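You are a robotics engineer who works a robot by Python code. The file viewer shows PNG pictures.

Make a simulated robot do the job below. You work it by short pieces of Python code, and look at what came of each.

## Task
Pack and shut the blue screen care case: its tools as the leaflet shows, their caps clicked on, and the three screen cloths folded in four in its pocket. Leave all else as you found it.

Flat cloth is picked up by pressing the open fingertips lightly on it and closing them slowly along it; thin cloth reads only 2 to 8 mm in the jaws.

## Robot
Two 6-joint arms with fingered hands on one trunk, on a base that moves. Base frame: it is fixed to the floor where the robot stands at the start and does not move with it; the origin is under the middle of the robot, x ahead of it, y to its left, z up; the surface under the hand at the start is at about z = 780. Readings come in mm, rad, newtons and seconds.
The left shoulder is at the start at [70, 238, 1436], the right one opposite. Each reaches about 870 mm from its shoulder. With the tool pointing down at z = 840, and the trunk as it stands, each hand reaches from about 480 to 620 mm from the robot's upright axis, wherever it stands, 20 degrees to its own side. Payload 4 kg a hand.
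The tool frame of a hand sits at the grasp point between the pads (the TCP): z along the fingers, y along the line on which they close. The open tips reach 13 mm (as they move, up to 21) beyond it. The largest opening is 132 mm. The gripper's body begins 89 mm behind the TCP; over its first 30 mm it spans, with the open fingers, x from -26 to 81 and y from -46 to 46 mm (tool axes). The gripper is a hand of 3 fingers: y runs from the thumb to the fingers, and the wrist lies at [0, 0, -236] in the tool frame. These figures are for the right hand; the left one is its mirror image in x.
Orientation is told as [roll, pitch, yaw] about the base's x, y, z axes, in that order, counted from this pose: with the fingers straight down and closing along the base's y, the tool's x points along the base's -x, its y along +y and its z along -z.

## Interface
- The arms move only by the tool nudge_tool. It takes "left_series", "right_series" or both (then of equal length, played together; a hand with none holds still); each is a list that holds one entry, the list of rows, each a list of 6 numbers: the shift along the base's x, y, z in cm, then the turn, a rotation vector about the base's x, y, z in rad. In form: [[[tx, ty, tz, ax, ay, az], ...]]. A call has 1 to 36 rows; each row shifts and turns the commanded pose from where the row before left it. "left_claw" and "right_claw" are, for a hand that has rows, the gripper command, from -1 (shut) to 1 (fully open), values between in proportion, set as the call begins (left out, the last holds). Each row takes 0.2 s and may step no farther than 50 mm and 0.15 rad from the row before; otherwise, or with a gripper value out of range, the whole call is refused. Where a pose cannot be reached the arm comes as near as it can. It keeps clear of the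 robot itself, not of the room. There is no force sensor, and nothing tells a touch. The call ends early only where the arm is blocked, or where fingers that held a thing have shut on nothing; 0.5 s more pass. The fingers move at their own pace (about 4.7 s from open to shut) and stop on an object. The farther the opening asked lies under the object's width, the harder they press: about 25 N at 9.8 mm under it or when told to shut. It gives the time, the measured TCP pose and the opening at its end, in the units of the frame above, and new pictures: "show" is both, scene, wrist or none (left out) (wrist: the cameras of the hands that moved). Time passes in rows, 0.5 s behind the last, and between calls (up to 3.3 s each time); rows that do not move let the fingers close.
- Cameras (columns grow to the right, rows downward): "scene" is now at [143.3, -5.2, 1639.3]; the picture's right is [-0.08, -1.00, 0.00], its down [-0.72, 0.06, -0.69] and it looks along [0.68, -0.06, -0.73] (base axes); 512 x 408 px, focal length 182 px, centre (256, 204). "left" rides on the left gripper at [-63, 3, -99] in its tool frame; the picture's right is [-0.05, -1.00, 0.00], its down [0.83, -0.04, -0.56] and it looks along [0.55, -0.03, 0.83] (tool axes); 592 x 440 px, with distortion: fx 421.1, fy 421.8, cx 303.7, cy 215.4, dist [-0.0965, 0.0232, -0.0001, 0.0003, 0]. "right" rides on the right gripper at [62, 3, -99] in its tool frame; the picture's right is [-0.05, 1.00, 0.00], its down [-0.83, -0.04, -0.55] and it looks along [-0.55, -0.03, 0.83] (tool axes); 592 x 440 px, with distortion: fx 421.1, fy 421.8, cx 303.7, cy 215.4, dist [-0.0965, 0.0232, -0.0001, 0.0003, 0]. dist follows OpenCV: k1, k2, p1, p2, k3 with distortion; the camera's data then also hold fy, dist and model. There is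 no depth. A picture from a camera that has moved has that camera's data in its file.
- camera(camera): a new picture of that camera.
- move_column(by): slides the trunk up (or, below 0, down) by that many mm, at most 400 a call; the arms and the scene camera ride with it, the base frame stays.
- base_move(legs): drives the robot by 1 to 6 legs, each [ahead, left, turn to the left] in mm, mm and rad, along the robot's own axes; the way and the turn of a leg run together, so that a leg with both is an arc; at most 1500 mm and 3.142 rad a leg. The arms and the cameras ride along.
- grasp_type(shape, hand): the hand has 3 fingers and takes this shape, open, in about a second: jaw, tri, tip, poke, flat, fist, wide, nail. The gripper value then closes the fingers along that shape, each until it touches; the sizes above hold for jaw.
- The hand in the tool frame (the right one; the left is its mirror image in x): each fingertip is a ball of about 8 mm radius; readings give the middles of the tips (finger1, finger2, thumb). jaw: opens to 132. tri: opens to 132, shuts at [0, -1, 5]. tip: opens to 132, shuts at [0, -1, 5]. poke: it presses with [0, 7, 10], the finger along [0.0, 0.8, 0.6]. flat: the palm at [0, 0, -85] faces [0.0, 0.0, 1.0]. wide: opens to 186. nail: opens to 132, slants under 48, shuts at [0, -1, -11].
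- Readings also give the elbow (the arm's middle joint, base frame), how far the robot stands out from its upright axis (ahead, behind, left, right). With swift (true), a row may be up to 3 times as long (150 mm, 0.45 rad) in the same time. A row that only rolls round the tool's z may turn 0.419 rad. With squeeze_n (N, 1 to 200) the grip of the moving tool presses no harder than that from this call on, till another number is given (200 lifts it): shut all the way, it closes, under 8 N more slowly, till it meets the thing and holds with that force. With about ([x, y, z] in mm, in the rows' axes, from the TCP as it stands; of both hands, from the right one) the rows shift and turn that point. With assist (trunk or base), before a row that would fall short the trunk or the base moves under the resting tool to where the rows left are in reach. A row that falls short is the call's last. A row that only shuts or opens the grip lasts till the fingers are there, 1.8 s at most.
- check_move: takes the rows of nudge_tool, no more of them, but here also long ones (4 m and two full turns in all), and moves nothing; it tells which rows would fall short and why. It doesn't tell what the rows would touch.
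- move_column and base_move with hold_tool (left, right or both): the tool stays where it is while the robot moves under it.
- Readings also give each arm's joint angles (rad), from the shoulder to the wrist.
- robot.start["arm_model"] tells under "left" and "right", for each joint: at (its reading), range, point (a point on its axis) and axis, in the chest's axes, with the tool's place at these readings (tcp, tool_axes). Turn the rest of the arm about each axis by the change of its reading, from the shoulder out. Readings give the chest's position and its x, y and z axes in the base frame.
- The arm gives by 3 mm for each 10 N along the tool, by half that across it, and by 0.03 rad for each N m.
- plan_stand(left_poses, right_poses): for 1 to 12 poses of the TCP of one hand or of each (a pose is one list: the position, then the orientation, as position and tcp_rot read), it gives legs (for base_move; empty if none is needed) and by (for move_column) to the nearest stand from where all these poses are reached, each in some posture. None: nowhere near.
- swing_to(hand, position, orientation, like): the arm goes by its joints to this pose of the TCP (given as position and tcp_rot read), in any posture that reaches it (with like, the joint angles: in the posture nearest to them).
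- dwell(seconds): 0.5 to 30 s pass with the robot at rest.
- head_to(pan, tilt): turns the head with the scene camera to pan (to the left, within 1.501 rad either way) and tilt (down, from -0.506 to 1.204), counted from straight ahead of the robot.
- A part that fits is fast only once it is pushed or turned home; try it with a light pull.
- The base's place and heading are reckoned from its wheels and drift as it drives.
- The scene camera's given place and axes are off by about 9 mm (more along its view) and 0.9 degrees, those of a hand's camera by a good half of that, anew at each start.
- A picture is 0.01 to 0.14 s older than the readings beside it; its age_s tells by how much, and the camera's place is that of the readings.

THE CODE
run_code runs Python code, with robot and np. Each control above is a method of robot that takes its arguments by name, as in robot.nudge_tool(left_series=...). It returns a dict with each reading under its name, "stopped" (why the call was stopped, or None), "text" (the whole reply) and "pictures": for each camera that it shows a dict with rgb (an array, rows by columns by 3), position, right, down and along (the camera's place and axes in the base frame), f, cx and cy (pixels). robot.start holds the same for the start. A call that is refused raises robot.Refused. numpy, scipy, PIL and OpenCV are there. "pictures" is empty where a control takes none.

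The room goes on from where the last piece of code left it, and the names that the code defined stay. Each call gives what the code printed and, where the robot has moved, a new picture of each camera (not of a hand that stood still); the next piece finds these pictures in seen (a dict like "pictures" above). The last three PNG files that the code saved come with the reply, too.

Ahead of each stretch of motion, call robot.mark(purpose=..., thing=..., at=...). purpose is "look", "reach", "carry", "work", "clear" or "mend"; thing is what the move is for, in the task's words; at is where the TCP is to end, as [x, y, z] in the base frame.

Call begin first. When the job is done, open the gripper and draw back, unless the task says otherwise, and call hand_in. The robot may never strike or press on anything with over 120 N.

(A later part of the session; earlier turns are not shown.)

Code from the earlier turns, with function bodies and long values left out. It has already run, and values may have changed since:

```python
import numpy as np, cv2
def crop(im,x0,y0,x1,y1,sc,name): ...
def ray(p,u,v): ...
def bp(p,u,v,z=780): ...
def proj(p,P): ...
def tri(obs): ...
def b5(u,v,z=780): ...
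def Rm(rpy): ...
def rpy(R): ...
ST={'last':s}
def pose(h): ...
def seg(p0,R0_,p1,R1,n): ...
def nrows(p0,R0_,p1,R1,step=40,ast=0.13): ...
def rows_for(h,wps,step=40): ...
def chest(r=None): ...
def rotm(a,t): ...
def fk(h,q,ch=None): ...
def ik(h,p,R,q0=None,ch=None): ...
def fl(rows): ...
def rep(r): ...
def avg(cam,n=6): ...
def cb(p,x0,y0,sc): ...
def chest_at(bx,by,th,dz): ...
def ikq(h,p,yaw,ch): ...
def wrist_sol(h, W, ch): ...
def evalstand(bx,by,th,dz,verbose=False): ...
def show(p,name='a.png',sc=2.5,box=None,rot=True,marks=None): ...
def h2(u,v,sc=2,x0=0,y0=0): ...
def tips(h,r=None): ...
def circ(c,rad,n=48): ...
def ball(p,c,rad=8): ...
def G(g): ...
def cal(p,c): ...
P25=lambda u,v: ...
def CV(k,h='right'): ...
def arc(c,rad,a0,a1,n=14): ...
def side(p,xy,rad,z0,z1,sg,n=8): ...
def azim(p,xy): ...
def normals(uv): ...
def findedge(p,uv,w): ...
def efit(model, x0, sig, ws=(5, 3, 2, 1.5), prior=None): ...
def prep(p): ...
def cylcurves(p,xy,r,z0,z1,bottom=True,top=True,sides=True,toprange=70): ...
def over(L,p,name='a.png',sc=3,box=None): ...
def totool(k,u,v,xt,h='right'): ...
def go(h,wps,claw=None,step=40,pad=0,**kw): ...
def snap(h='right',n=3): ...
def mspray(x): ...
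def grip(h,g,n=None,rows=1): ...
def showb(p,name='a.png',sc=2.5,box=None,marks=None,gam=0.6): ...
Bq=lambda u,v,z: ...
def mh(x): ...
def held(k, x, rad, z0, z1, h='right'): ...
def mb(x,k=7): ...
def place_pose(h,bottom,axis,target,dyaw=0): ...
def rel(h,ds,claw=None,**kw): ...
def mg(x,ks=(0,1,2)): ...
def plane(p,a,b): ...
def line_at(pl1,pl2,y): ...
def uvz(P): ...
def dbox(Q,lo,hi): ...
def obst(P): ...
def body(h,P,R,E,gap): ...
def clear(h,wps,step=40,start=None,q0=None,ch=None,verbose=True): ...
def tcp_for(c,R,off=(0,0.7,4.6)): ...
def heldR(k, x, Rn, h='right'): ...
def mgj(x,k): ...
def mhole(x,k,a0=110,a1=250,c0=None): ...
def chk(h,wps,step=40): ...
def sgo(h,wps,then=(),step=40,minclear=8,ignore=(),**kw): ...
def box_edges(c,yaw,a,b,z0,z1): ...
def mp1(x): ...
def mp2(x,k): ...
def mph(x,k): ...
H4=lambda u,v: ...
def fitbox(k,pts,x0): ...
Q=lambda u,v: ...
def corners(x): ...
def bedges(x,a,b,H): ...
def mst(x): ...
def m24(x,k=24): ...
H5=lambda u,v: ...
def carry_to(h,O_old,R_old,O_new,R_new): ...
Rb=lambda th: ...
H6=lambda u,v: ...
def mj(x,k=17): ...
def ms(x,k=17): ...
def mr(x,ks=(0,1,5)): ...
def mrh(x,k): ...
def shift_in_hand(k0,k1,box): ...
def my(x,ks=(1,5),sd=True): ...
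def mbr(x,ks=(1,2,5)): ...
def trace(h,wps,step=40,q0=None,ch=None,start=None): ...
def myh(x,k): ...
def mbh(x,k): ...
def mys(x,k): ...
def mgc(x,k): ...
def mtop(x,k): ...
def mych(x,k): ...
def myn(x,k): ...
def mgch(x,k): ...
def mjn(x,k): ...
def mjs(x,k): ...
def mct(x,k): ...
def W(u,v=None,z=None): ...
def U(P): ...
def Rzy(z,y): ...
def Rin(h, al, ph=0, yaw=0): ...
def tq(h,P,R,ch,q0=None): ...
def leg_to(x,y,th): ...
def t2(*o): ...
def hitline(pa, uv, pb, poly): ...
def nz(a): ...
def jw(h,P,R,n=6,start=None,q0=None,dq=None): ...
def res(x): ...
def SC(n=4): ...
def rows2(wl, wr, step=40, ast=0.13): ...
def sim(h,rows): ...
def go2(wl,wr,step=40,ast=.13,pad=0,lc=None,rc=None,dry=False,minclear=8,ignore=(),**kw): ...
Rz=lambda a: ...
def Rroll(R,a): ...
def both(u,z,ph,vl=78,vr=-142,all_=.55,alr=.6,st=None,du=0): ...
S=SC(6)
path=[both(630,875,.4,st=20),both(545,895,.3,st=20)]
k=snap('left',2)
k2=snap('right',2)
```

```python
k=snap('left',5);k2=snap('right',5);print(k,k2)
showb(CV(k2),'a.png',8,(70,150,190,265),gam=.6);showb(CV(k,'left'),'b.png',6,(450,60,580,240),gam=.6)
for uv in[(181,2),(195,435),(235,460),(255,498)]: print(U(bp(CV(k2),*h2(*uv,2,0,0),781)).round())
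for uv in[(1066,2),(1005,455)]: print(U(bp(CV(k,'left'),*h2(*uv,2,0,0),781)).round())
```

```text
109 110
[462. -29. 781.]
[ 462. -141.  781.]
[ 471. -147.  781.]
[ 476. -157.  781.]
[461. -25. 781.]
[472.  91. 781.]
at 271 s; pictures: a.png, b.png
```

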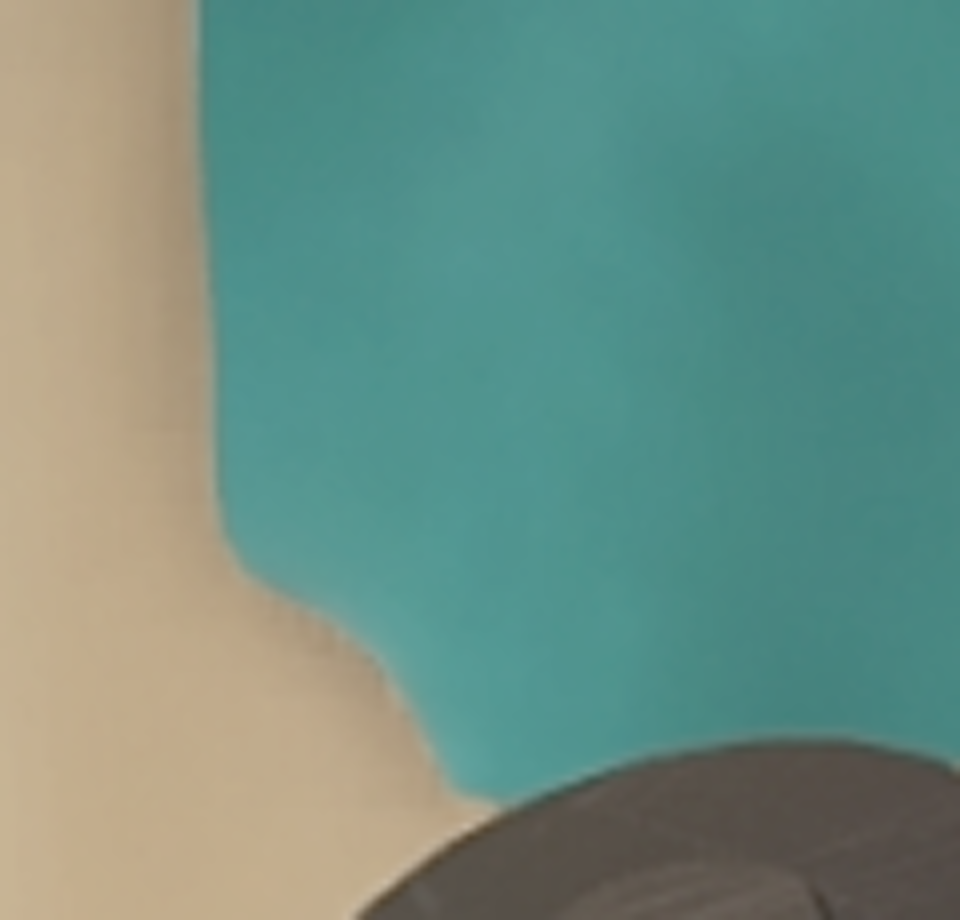

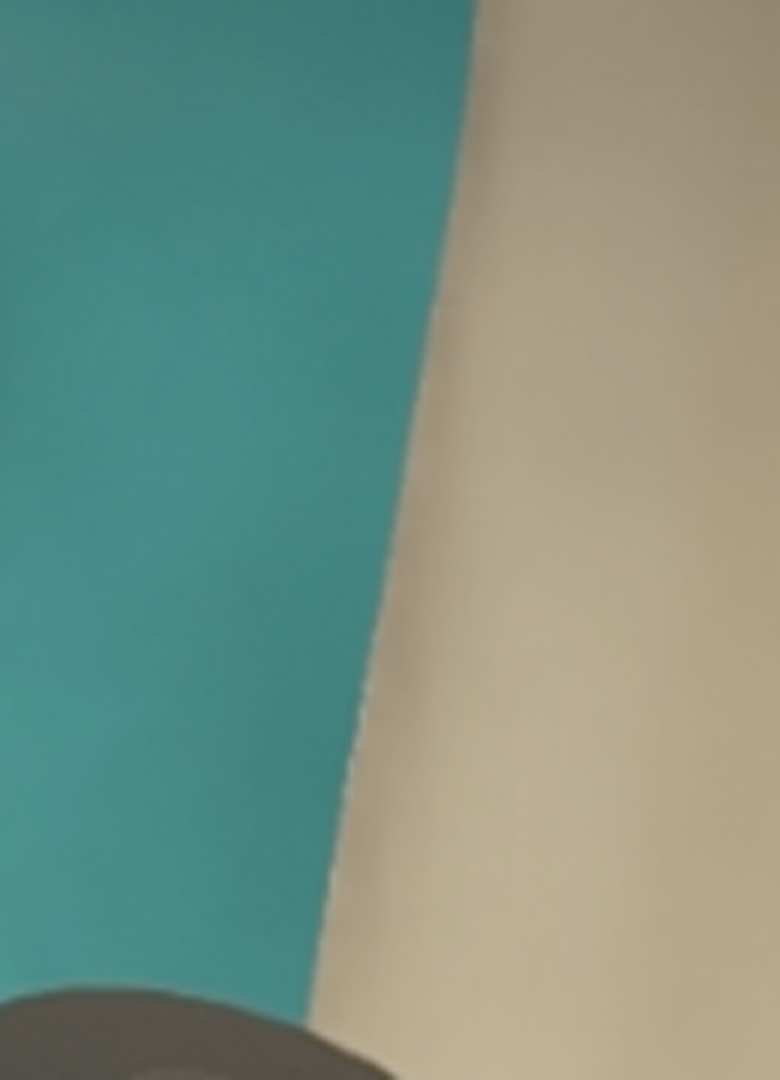

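```python
path=[both(510,855,.55,vl=81,vr=-141,st=18,du=3),both(486,806,.8,vl=83,vr=-140,st=15,du=6)]
robot.mark(purpose='work',thing='teal screen cloth',at=[float(a) for a in path[-1][1][0]])
go2([a for a,b in path],[b for a,b in path],pad=1,minclear=0)
k=snap('left',2);k2=snap('right',2);print(k,k2)
showb(CV(k,'left'),'a.png',2,gam=.6);showb(CV(k2),'b.png',2,gam=.6)
S=SC(4);showb(S,'c.png',10,(185,235,305,320),gam=.7)
```

```text
left rows 8 err 0.0 q [-0.22, 0.05, 1.31, 1.19, -0.62, -1.05] q1min 0.05 {'table': (5, 6, 8)}
right rows 8 err 0.0 q [-0.2, -0.04, 1.29, 1.14, -0.65, -1.09] q1min -0.05 {'table': (4, 6, 8)}
hands apart 190 
left [496.8, 42.1, 805.9] [0.88, -0.374, -2.065] gap 0.0 | right [472.8, -178.1, 806.3] [0.892, 0.405, -1.196] gap 0.0 | t 272.7 stopped None
111 112
at 274 s; pictures: scene, right, left, a.png, b.png, c.png
```

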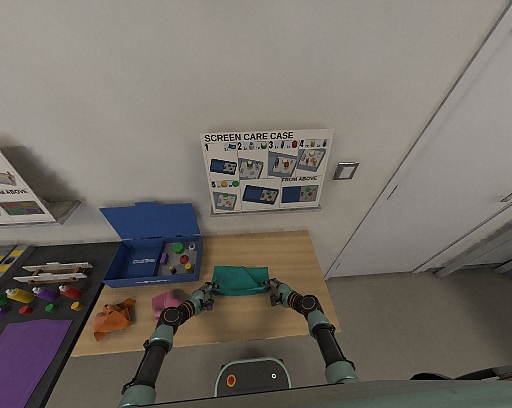

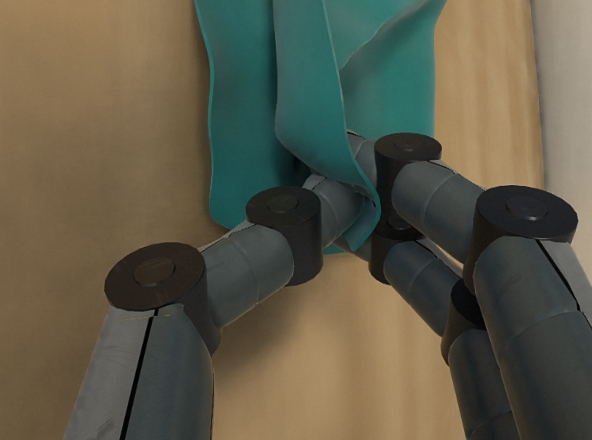

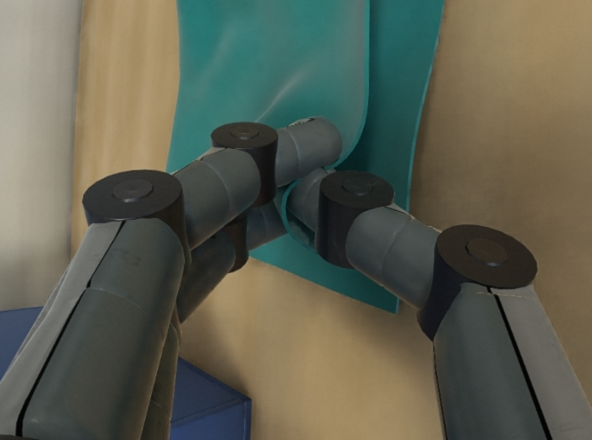

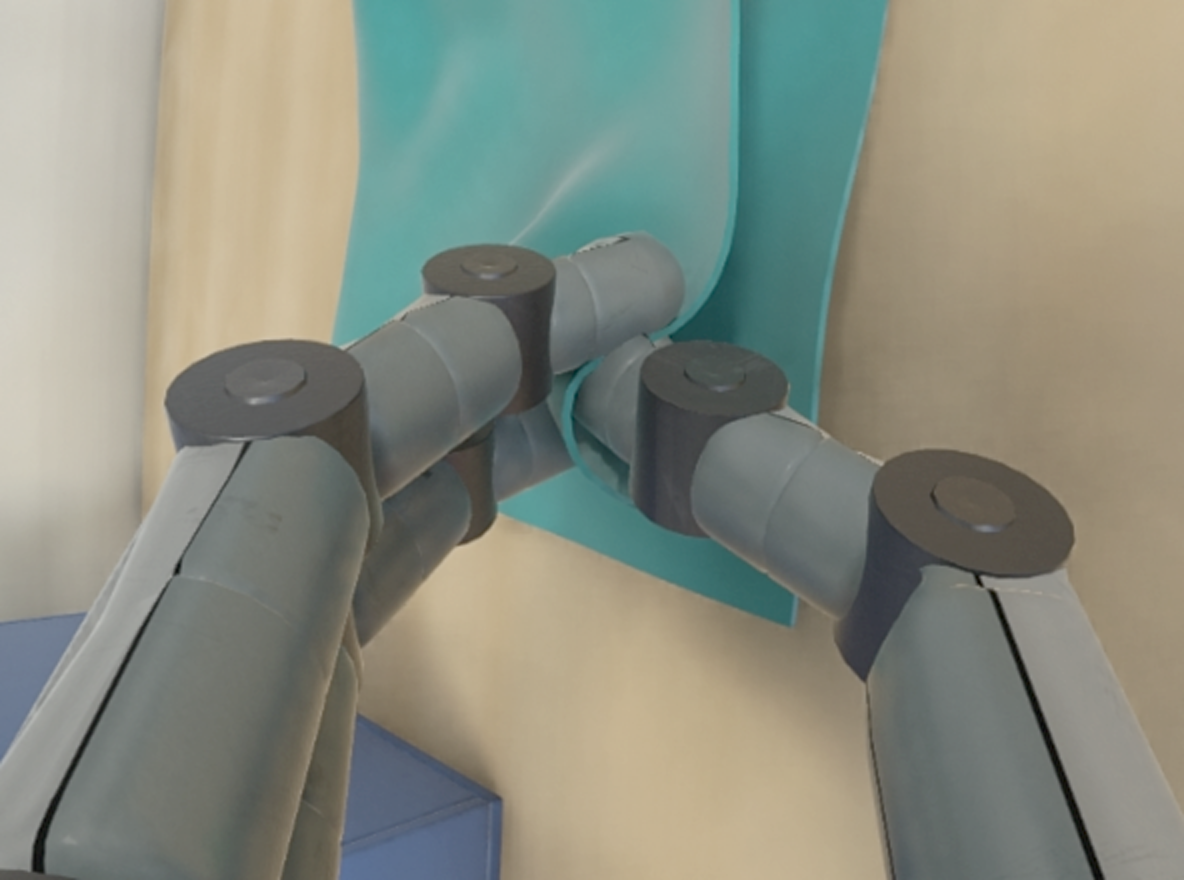

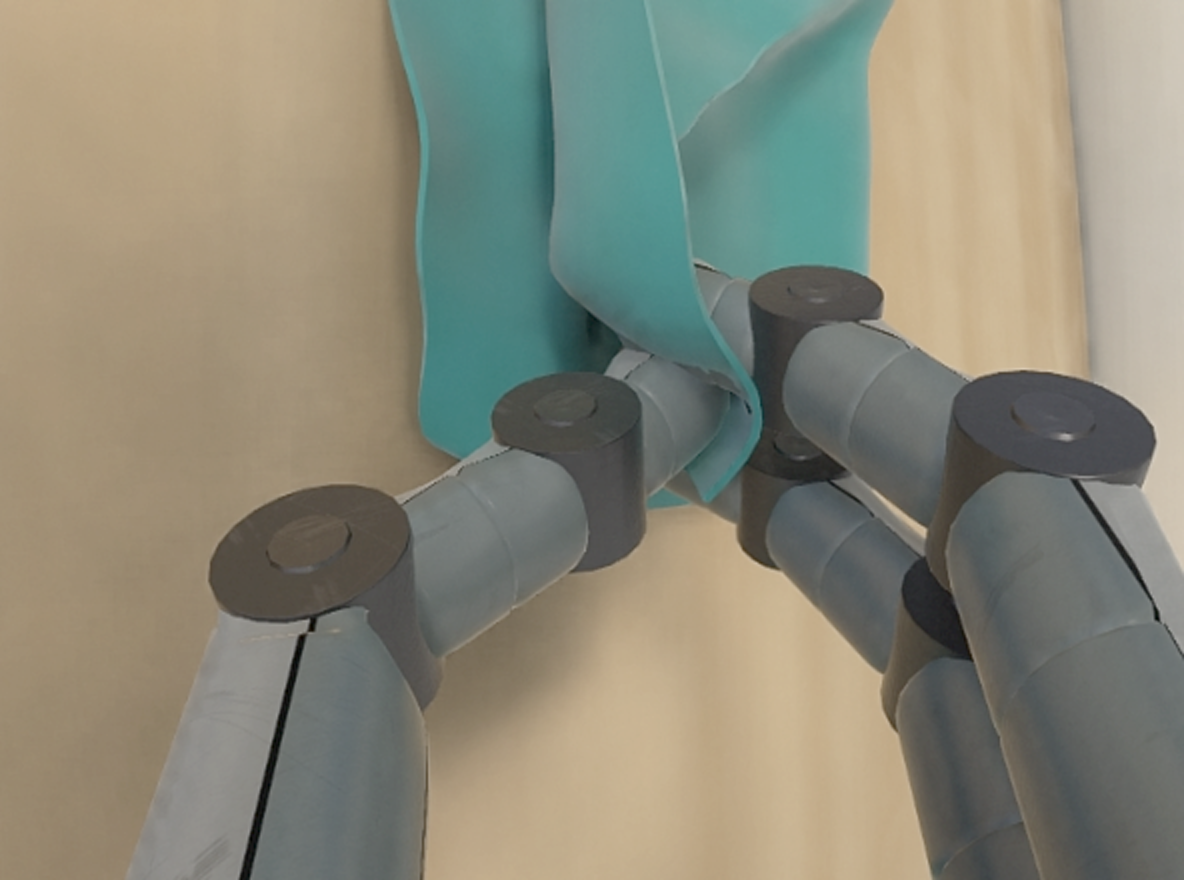

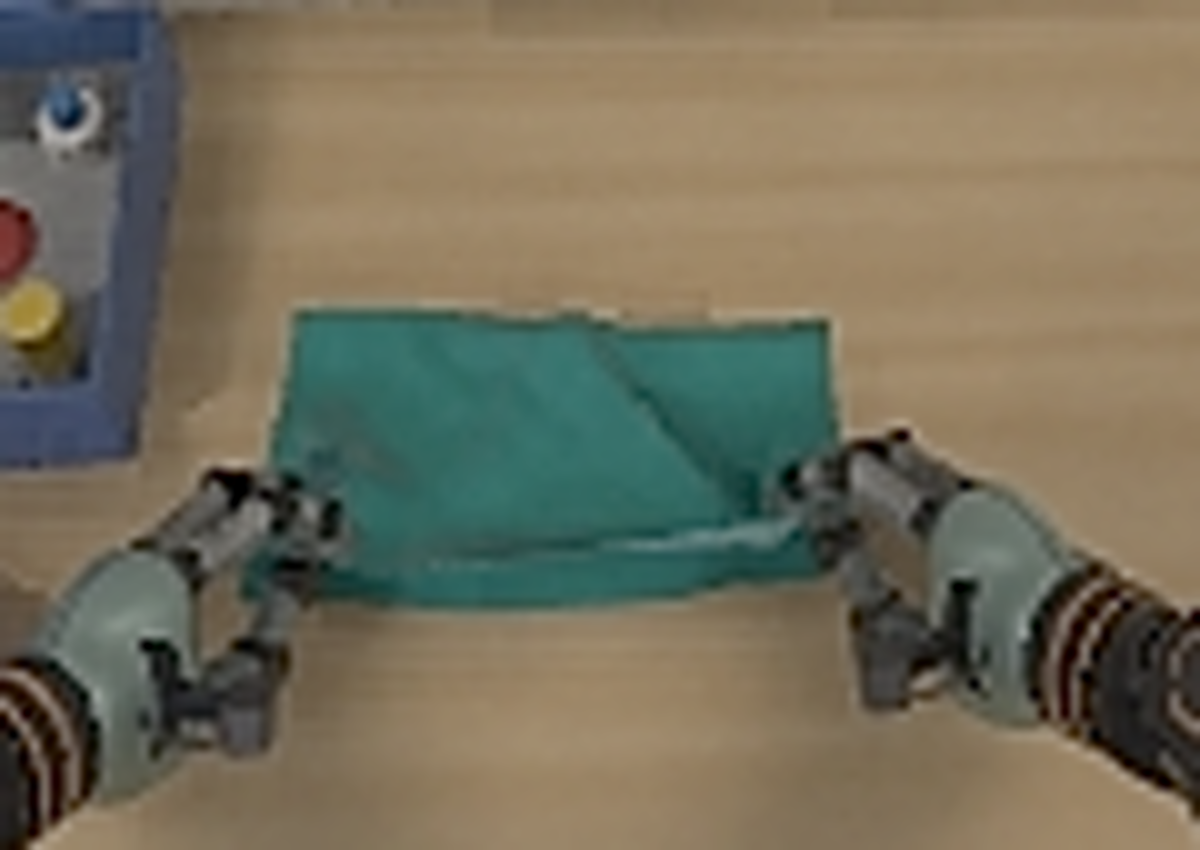

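```python
path=[both(478,807,.85,vl=85,vr=-140,st=5,du=9)]
go2([a for a,b in path],[b for a,b in path],minclear=0)
robot.mark(purpose='clear',thing='teal screen cloth')
path=[both(476,810,.85,vl=85,vr=-140,st=1.3,du=9),both(435,815,.85,vl=105,vr=-155,st=12,du=9),both(415,850,.7,vl=118,vr=-165,st=20,du=9)]
go2([a for a,b in path],[b for a,b in path],minclear=0,lc=G(22),rc=G(22),pad=1)
k=snap('left',2);k2=snap('right',2);print(k,k2)
showb(CV(k,'left'),'a.png',2,gam=.6);showb(CV(k2),'b.png',2,gam=.6)
S=SC(4);showb(S,'c.png',10,(185,235,305,320),gam=.7)
```

```text
left rows 2 err 0.0 q [-0.23, 0.06, 1.3, 1.3, -0.6, -1.18] q1min 0.06 {'table': (3, 1, 8)}
right rows 2 err 0.0 q [-0.23, -0.04, 1.28, 1.23, -0.62, -1.21] q1min -0.04 {'table': (2, 1, 8)}
hands apart 193 
left [492.2, 44.9, 807.8] [0.923, -0.356, -2.086] gap 0.0 | right [464.8, -178.2, 807.2] [0.944, 0.382, -1.178] gap 0.0 | t 275.3 stopped None
left rows 11 err 0.0 q [-0.45, 0.18, 1.67, 1.06, -0.72, -0.72] q1min 0.06 {'table': (5, 0, 8)}
right rows 11 err 0.0 q [-0.45, 0.02, 1.67, 0.96, -0.78, -0.78] q1min -0.04 {'table': (3, 0, 8)}
hands apart 195 
left [431.8, 84.4, 849.7] [0.782, -0.405, -2.032] gap 22.1 | right [401.2, -198.2, 849.7] [0.796, 0.447, -1.237] gap 22.4 | t 278.4 stopped None
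113 114
at 278 s; pictures: scene, right, left, a.png, b.png, c.png
```

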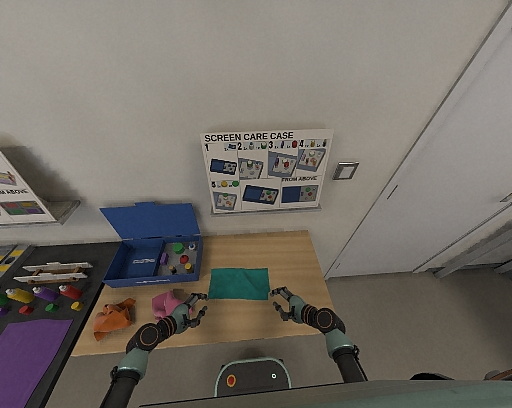

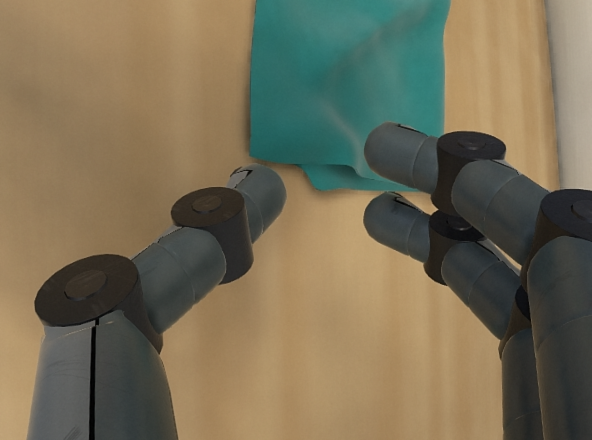

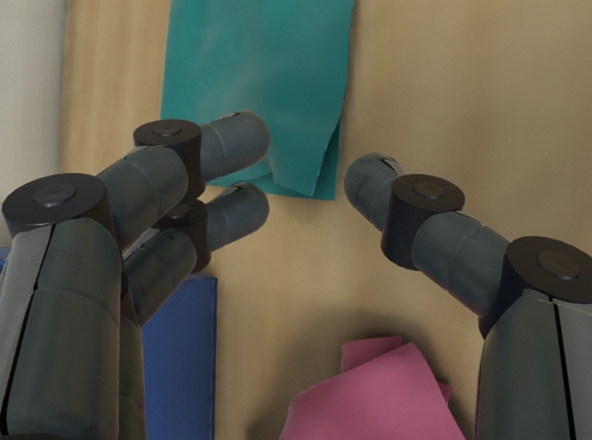

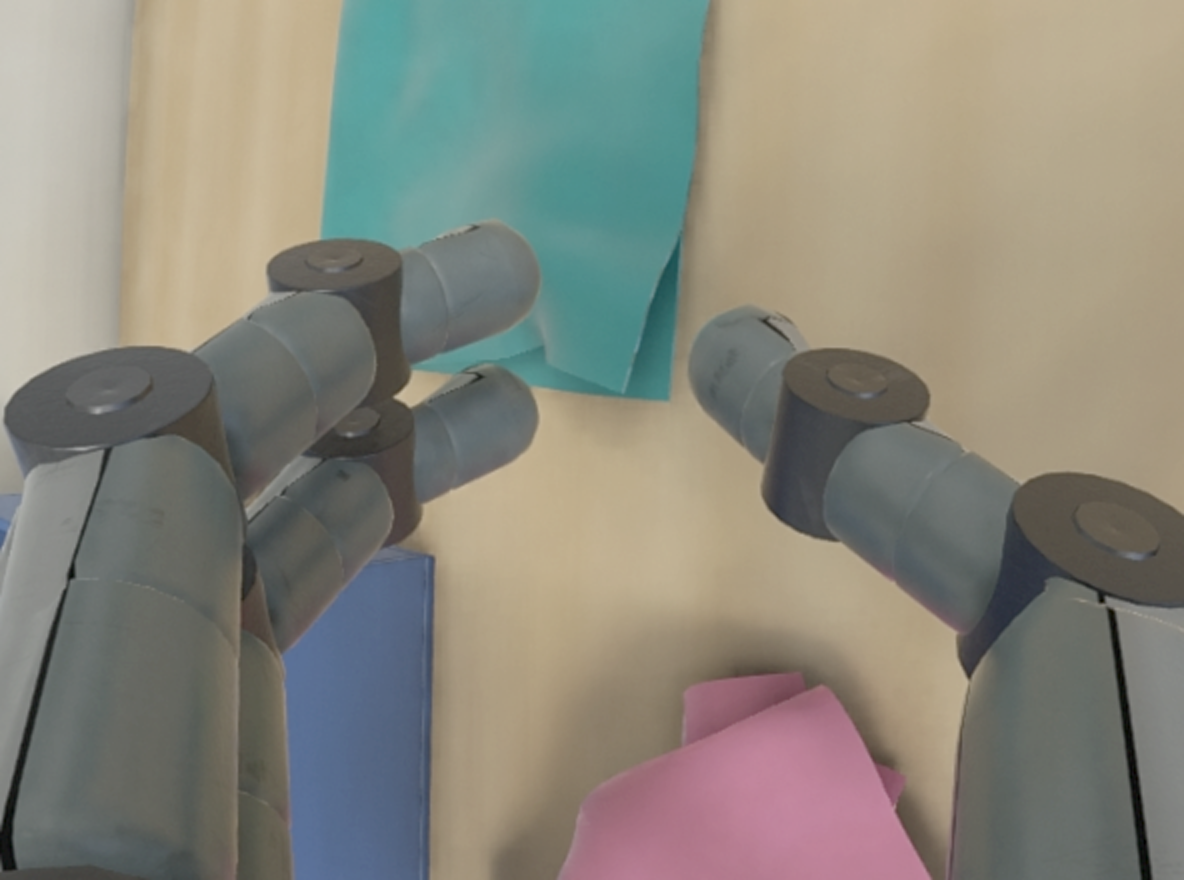

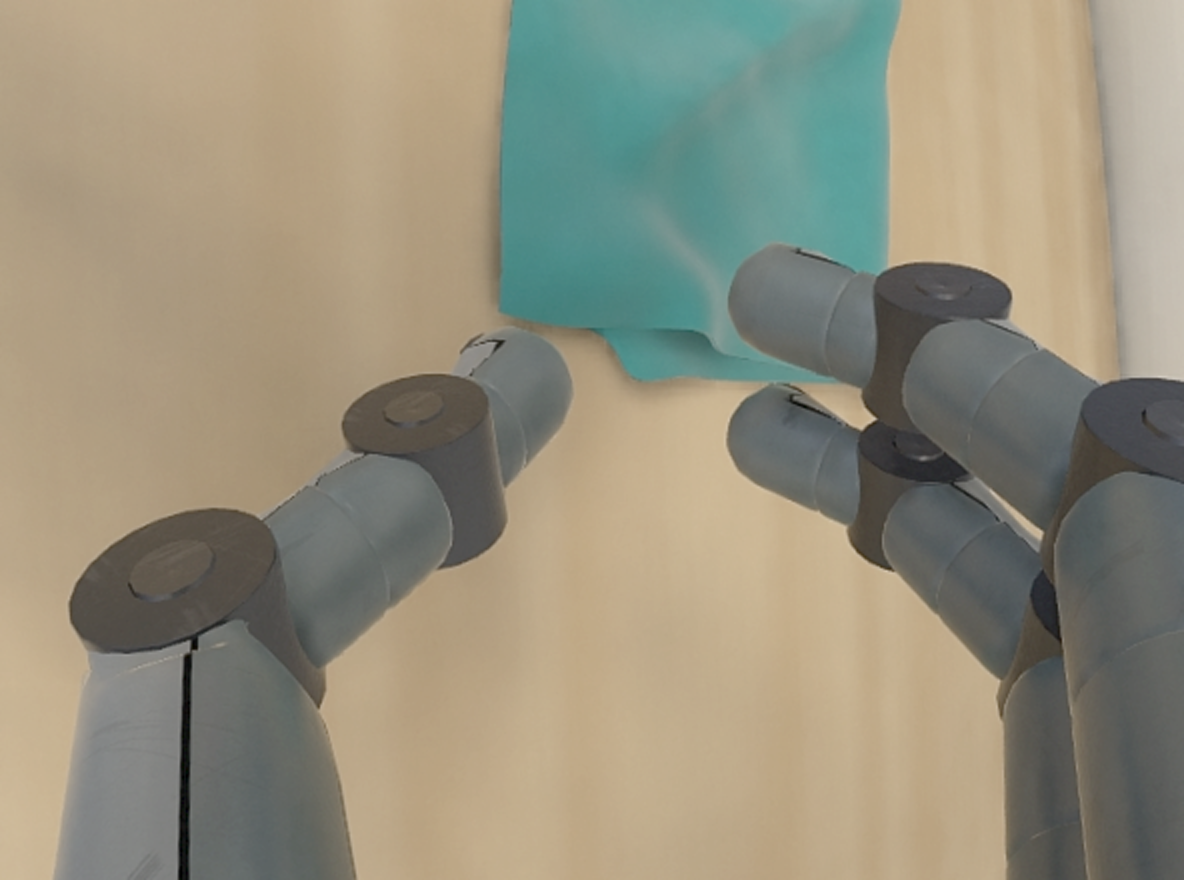

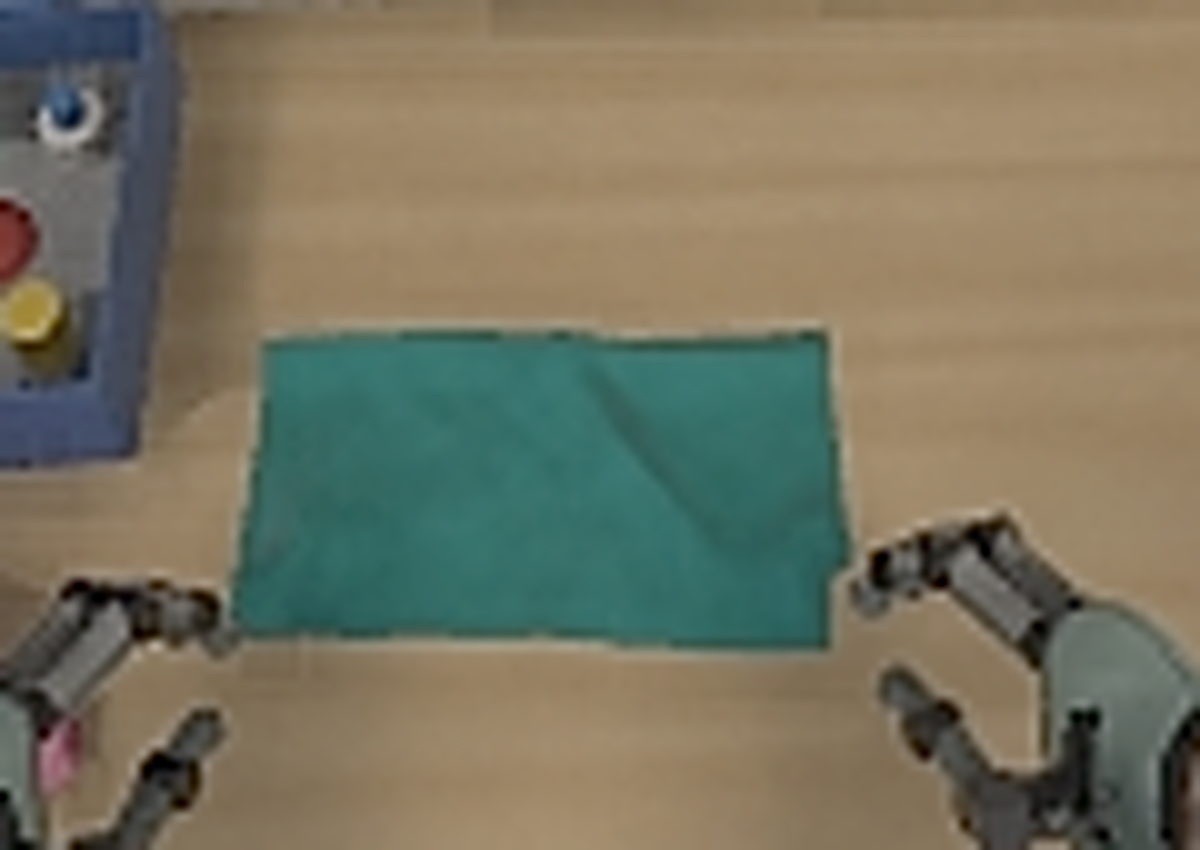

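```python
def pts_(p,L,sc=2,x0=0,y0=0,z=783): 
    for n,uv in L.items(): print(n,U(bp(p,*h2(*uv,sc,x0,y0),z)).round()[:2],end='; ')
    print()
pts_(CV(114),dict(topR=(500,316),botR1=(600,333),botR2=(638,379),mid=(700,333),edge=(512,2),fold=(888,240),fold2=(900,5)))
pts_(CV(113,'left'),dict(topL=(626,392),botL=(669,400),edge=(709,2),fold=(322,230),fold2=(344,2),side=(420,371)))
pts_(S,dict(FL=(265,343),FR=(828,332),NR=(828,650),NL=(235,635),b=(850,562)),10,185,235)
showb(CV(114),'a.png',5,(230,60,460,210),gam=.7)
```

```text
topR [ 432. -143.]; botR1 [ 459. -145.]; botR2 [ 470. -156.]; mid [ 492. -144.]; edge [439. -71.]; fold [ 583. -109.]; fold2 [603. -22.]; 
topL [471. 120.]; botL [459. 122.]; edge [451.  32.]; fold [604.  68.]; fold2 [597.  -9.]; side [549. 116.]; 
FL [598. 118.]; FR [ 580. -157.]; NR [ 437. -139.]; NL [465. 120.]; b [ 472. -153.];
at 278 s; pictures: a.png
```

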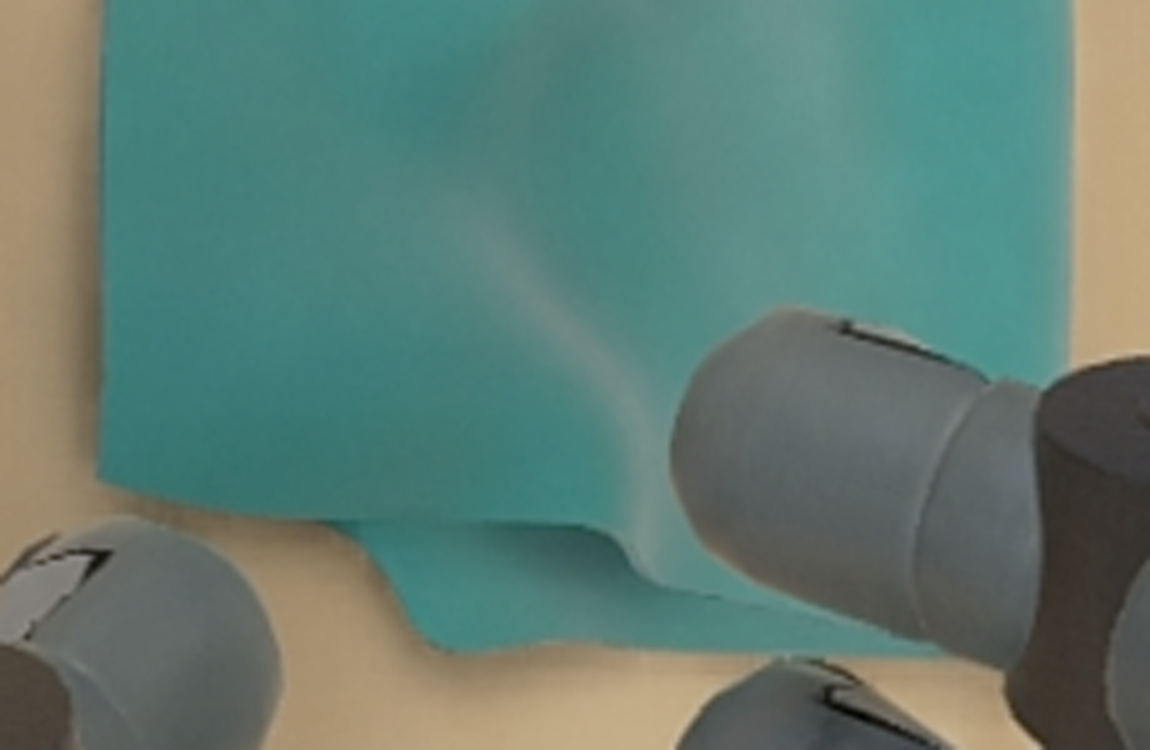

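```python
def before(P,R,x1,y1,t1):
    x0,y0,t0=ST['last']['robot x, y, heading'];M=Rz(t0-t1)
    return M@(np.array(P)-[x1,y1,0])+[x0,y0,0],M@R
x0,y0,t0=ST['last']['robot x, y, heading'];print(x0,y0,t0)
Rp=Rzy([0,0,-1],[.065,1,0]);Cc=W(521,-17,794)
t1=t0-.3;ch=chest_at(x0,y0,t1,0)
for P_,R_ in[(Cc,Rp),(Cc+[0,0,200],Rp),(W(655,520,930),Rzy([.2,.15,-1],[0,1,0])),(W(655,430,830),Rzy([.2,.3,-1],[0,1,0]))]:
    print(tq('left',P_,R_,ch,[0,0,0,1.4,0,-1.5,1.6]),tq('left',P_,R_,chest_at(x0,y0,t1,-80),[0,0,0,1.4,0,-1.5,1.6]))
Pn,Rn=before(Cc+[0,0,90],Rp,x0,y0,t1)
wl=jw('left',Pn,Rn,2);wr=jw('right',W(430,-230,960),Rin('right',1.1,.1),2)
go2(wl,wr,dry=True)
```

```text
46.5 -54.3 -0.089
([0.11, -0.14, 1.25, -0.14, -1.36, 1.86], np.float64(0.0)) ([0.06, -0.17, 1.56, -0.17, -1.62, 1.82], np.float64(0.0))
([0.12, -0.24, 1.87, -0.26, -1.98, 1.74], np.float64(0.0)) ([0.11, -0.4, 2.07, -0.5, -2.01, 1.58], np.float64(30.4))
([0.16, 0.94, 0.86, 0.87, -1.09, 1.35], np.float64(0.0)) ([-0.01, 1.16, 1.12, 1.07, -1.18, 1.51], np.float64(0.0))
([0.23, 0.63, 0.82, 0.35, -0.98, 1.61], np.float64(0.0)) ([0.08, 0.78, 1.19, 0.48, -1.21, 1.72], np.float64(0.0))
left rows 18 err 0.0 q [0.08, -0.18, 1.57, -0.17, -1.65, 1.81] q1min -0.18 {}
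right rows 18 err 0.0 q [-0.11, 0.42, 1.52, 1.53, -1.48, -0.24] q1min 0.05 {}
hands apart 253 left hand would fall short: row 17, 18 (row 17: the arm would meet the robot's body; short by 7.0 mm and 0.122 rad; the last pose is in reach with the trunk moved by 50.0 mm; with assist the robot looks for a place from which the rows are in reach)
left fingertips at the last pose, as now bent (base frame): [[507.0, 100.0, 879.0], [484.0, 97.0, 879.0], [501.0, 60.0, 880.0]]
right fingertips at the last pose, as now bent (base frame): [[429.0, -255.0, 971.0], [431.0, -267.0, 950.0], [390.0, -259.0, 957.0]]
at 278 s; pictures: scene
```

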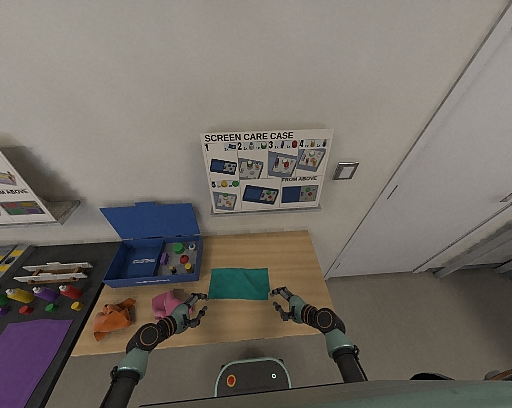

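```python
t1=t0-.38
Pn,Rn=before(Cc+[0,0,85],Rp,x0,y0,t1)
wl=jw('left',Pn,Rn,2)
robot.mark(purpose='reach',thing='teal screen cloth',at=[float(a) for a in Cc])
go2(wl,wr,lc=G(46),ast=.148)
r=robot.base_move(legs=[[0,0,-.38]]);rep(r);print(r['robot x, y, heading'])
k=snap('left',2);print(k)
showb(CV(k,'left'),'a.png',2,gam=.6,marks=[[W(521,-17,783)]])
S=SC(4);show(S,'c.png',2.5)
```

```text
left rows 16 err 0.0 q [0.03, -0.08, 1.62, -0.08, -1.66, 1.89] q1min -0.08 {}
right rows 16 err 0.0 q [-0.11, 0.42, 1.52, 1.53, -1.48, -0.24] q1min 0.05 {}
hands apart 255 
left [486.5, 115.7, 879.4] [0.005, 0.0, 0.234] gap 45.8 | right [410.1, -264.9, 959.7] [0.222, 1.096, -1.449] gap 22.4 | t 282.7 stopped None
left [517.7, -63.0, 879.7] [0.007, 0.0, -0.15] gap 45.8 | right [304.1, -387.2, 960.0] [0.223, 1.096, -1.833] gap 22.4 | t 284.2 stopped None
[47.7, -56.8, -0.468]
115
at 284 s; pictures: scene, right, left, a.png, c.png
```

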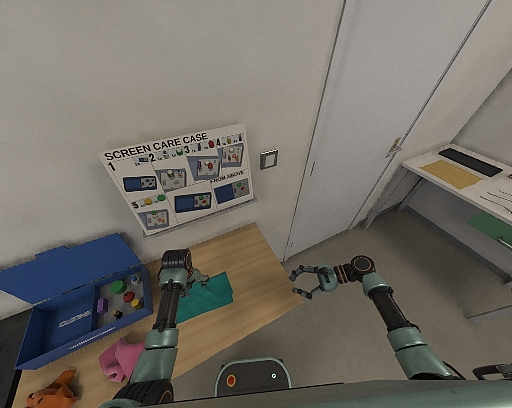

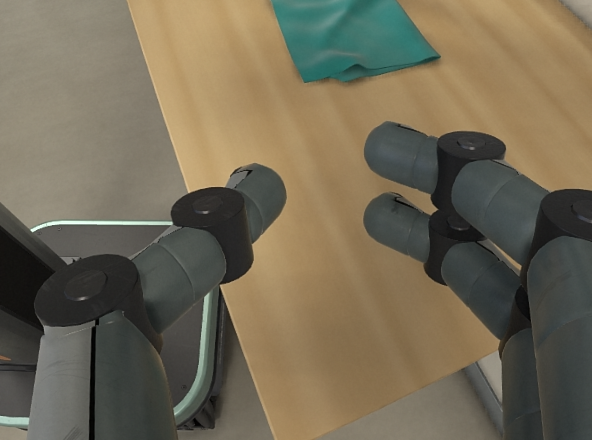

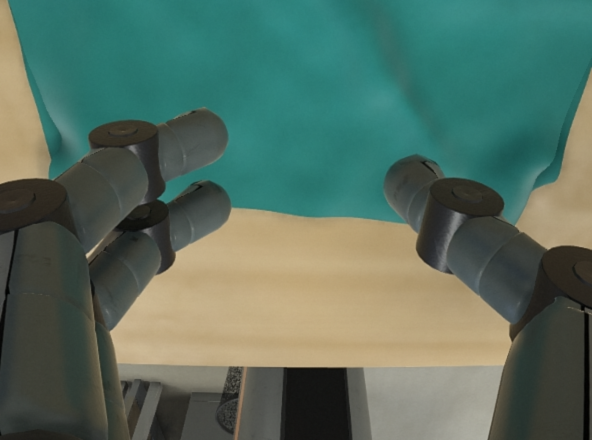

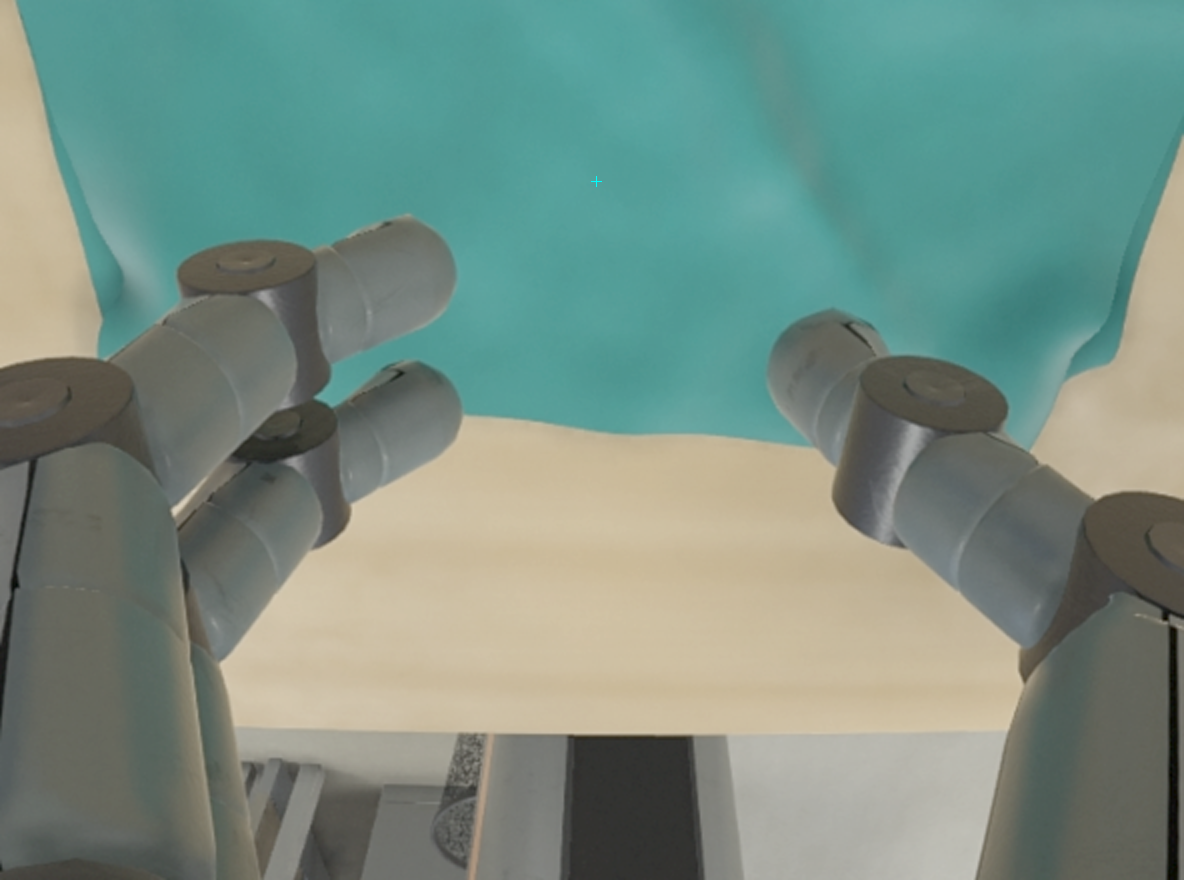

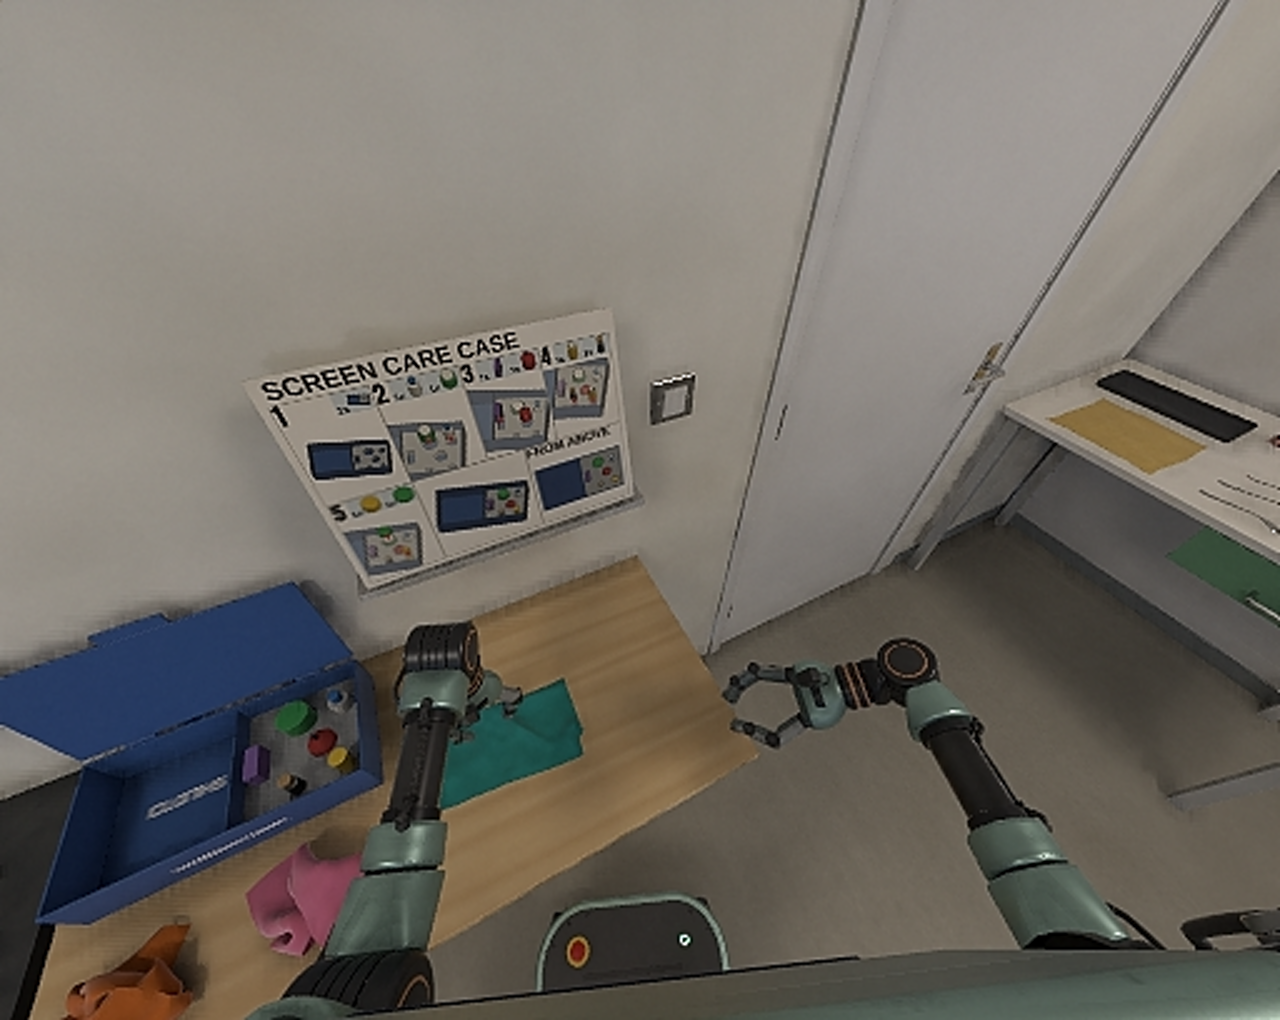

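```python
pl=CV(115,'left')
pts_(pl,dict(l1=(18,2),l2=(62,170),l3=(100,320),r1=(1183,132),r2=(1140,280),r3=(1118,358),n1=(470,415),n2=(640,434),n3=(810,447)))
print(U(pose('left')[0]))
```

```text
l1 [567. 111.]; l2 [529. 114.]; l3 [488. 119.]; r1 [ 533. -158.]; r2 [ 494. -159.]; r3 [ 471. -160.]; n1 [455.  20.]; n2 [448. -27.]; n3 [443. -77.]; 
[521.1 -20.9 879.7]
at 284 s; pictures: none, as the robot has not moved
```

```python
P,R=pose('left');print(ST['last']['left_fingertips'])
Rp=Rzy([0,0,-1],[.06,1,0])
go('left',[(W(522,-22,805),Rp,35),(W(522,-22,794),Rp,6)],pad=1)
print(U(pose('left')[0]),ST['last']['left_fingertips'])
k=snap('left',2);print(k);showb(CV(k,'left'),'a.png',2,gam=.6)
```

```text
[[-11.8, 30.9, 5.2], [11.8, 30.8, 4.9], [-0.6, -33.4, 3.4]]
left [519.0, -63.3, 795.5] [0.002, -0.002, -0.14] gap 46.4 | right [304.3, -386.6, 960.0] [0.222, 1.094, -1.833] gap 22.4 | t 285.7 stopped None
[522.4 -21.1 795.5] [[-11.8, 30.9, 5.2], [11.8, 30.8, 4.9], [-0.6, -33.4, 3.4]]
116
at 286 s; pictures: scene, left, a.png
```

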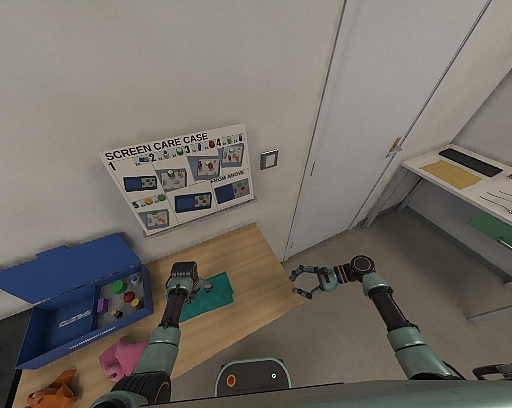

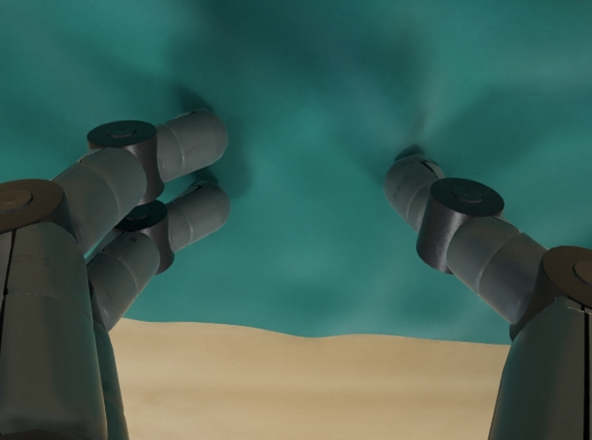

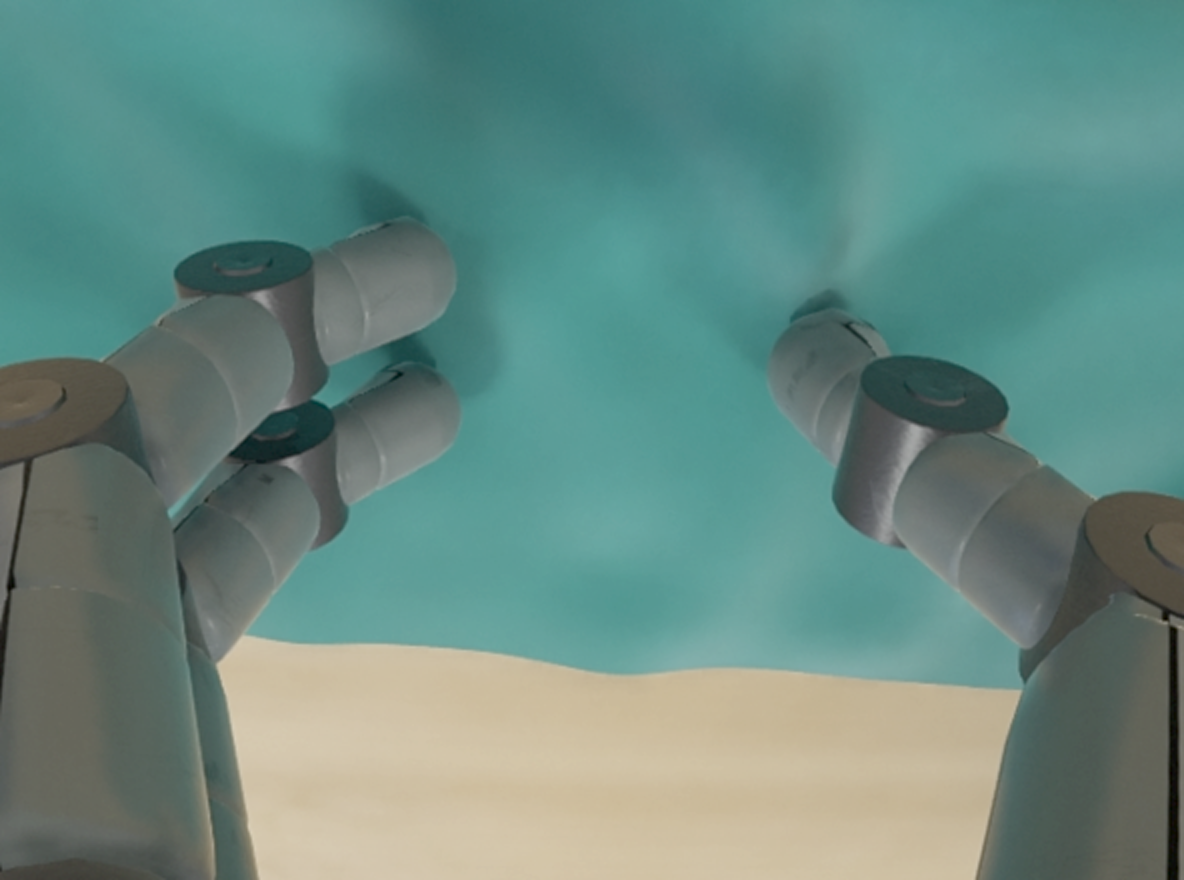

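```python
robot.mark(purpose='work',thing='teal screen cloth')
rel('left',[[0,0,-.5]]+[[0,0,0]]*13,claw=-1,squeeze_n=7)
print(U(pose('left')[0]),ST['last']['left_fingertips'])
k=snap('left',2);k2=snap('right',2);print(k,k2);showb(CV(k,'left'),'a.png',2,gam=.6);showb(CV(k2),'b.png',4,(230,0,490,130),gam=.6)
```

```text
left [519.9, -64.4, 796.0] [-0.004, -0.005, -0.14] gap 0.0 | right [304.3, -386.6, 960.1] [0.223, 1.096, -1.833] gap 22.4 | t 291.5 stopped None
[523.4 -22.1 796. ] [[-12.3, 6.3, 6.1], [11.6, 6.6, 4.8], [-0.3, -11.4, 3.7]]
117 118
at 292 s; pictures: scene, left, a.png, b.png
```

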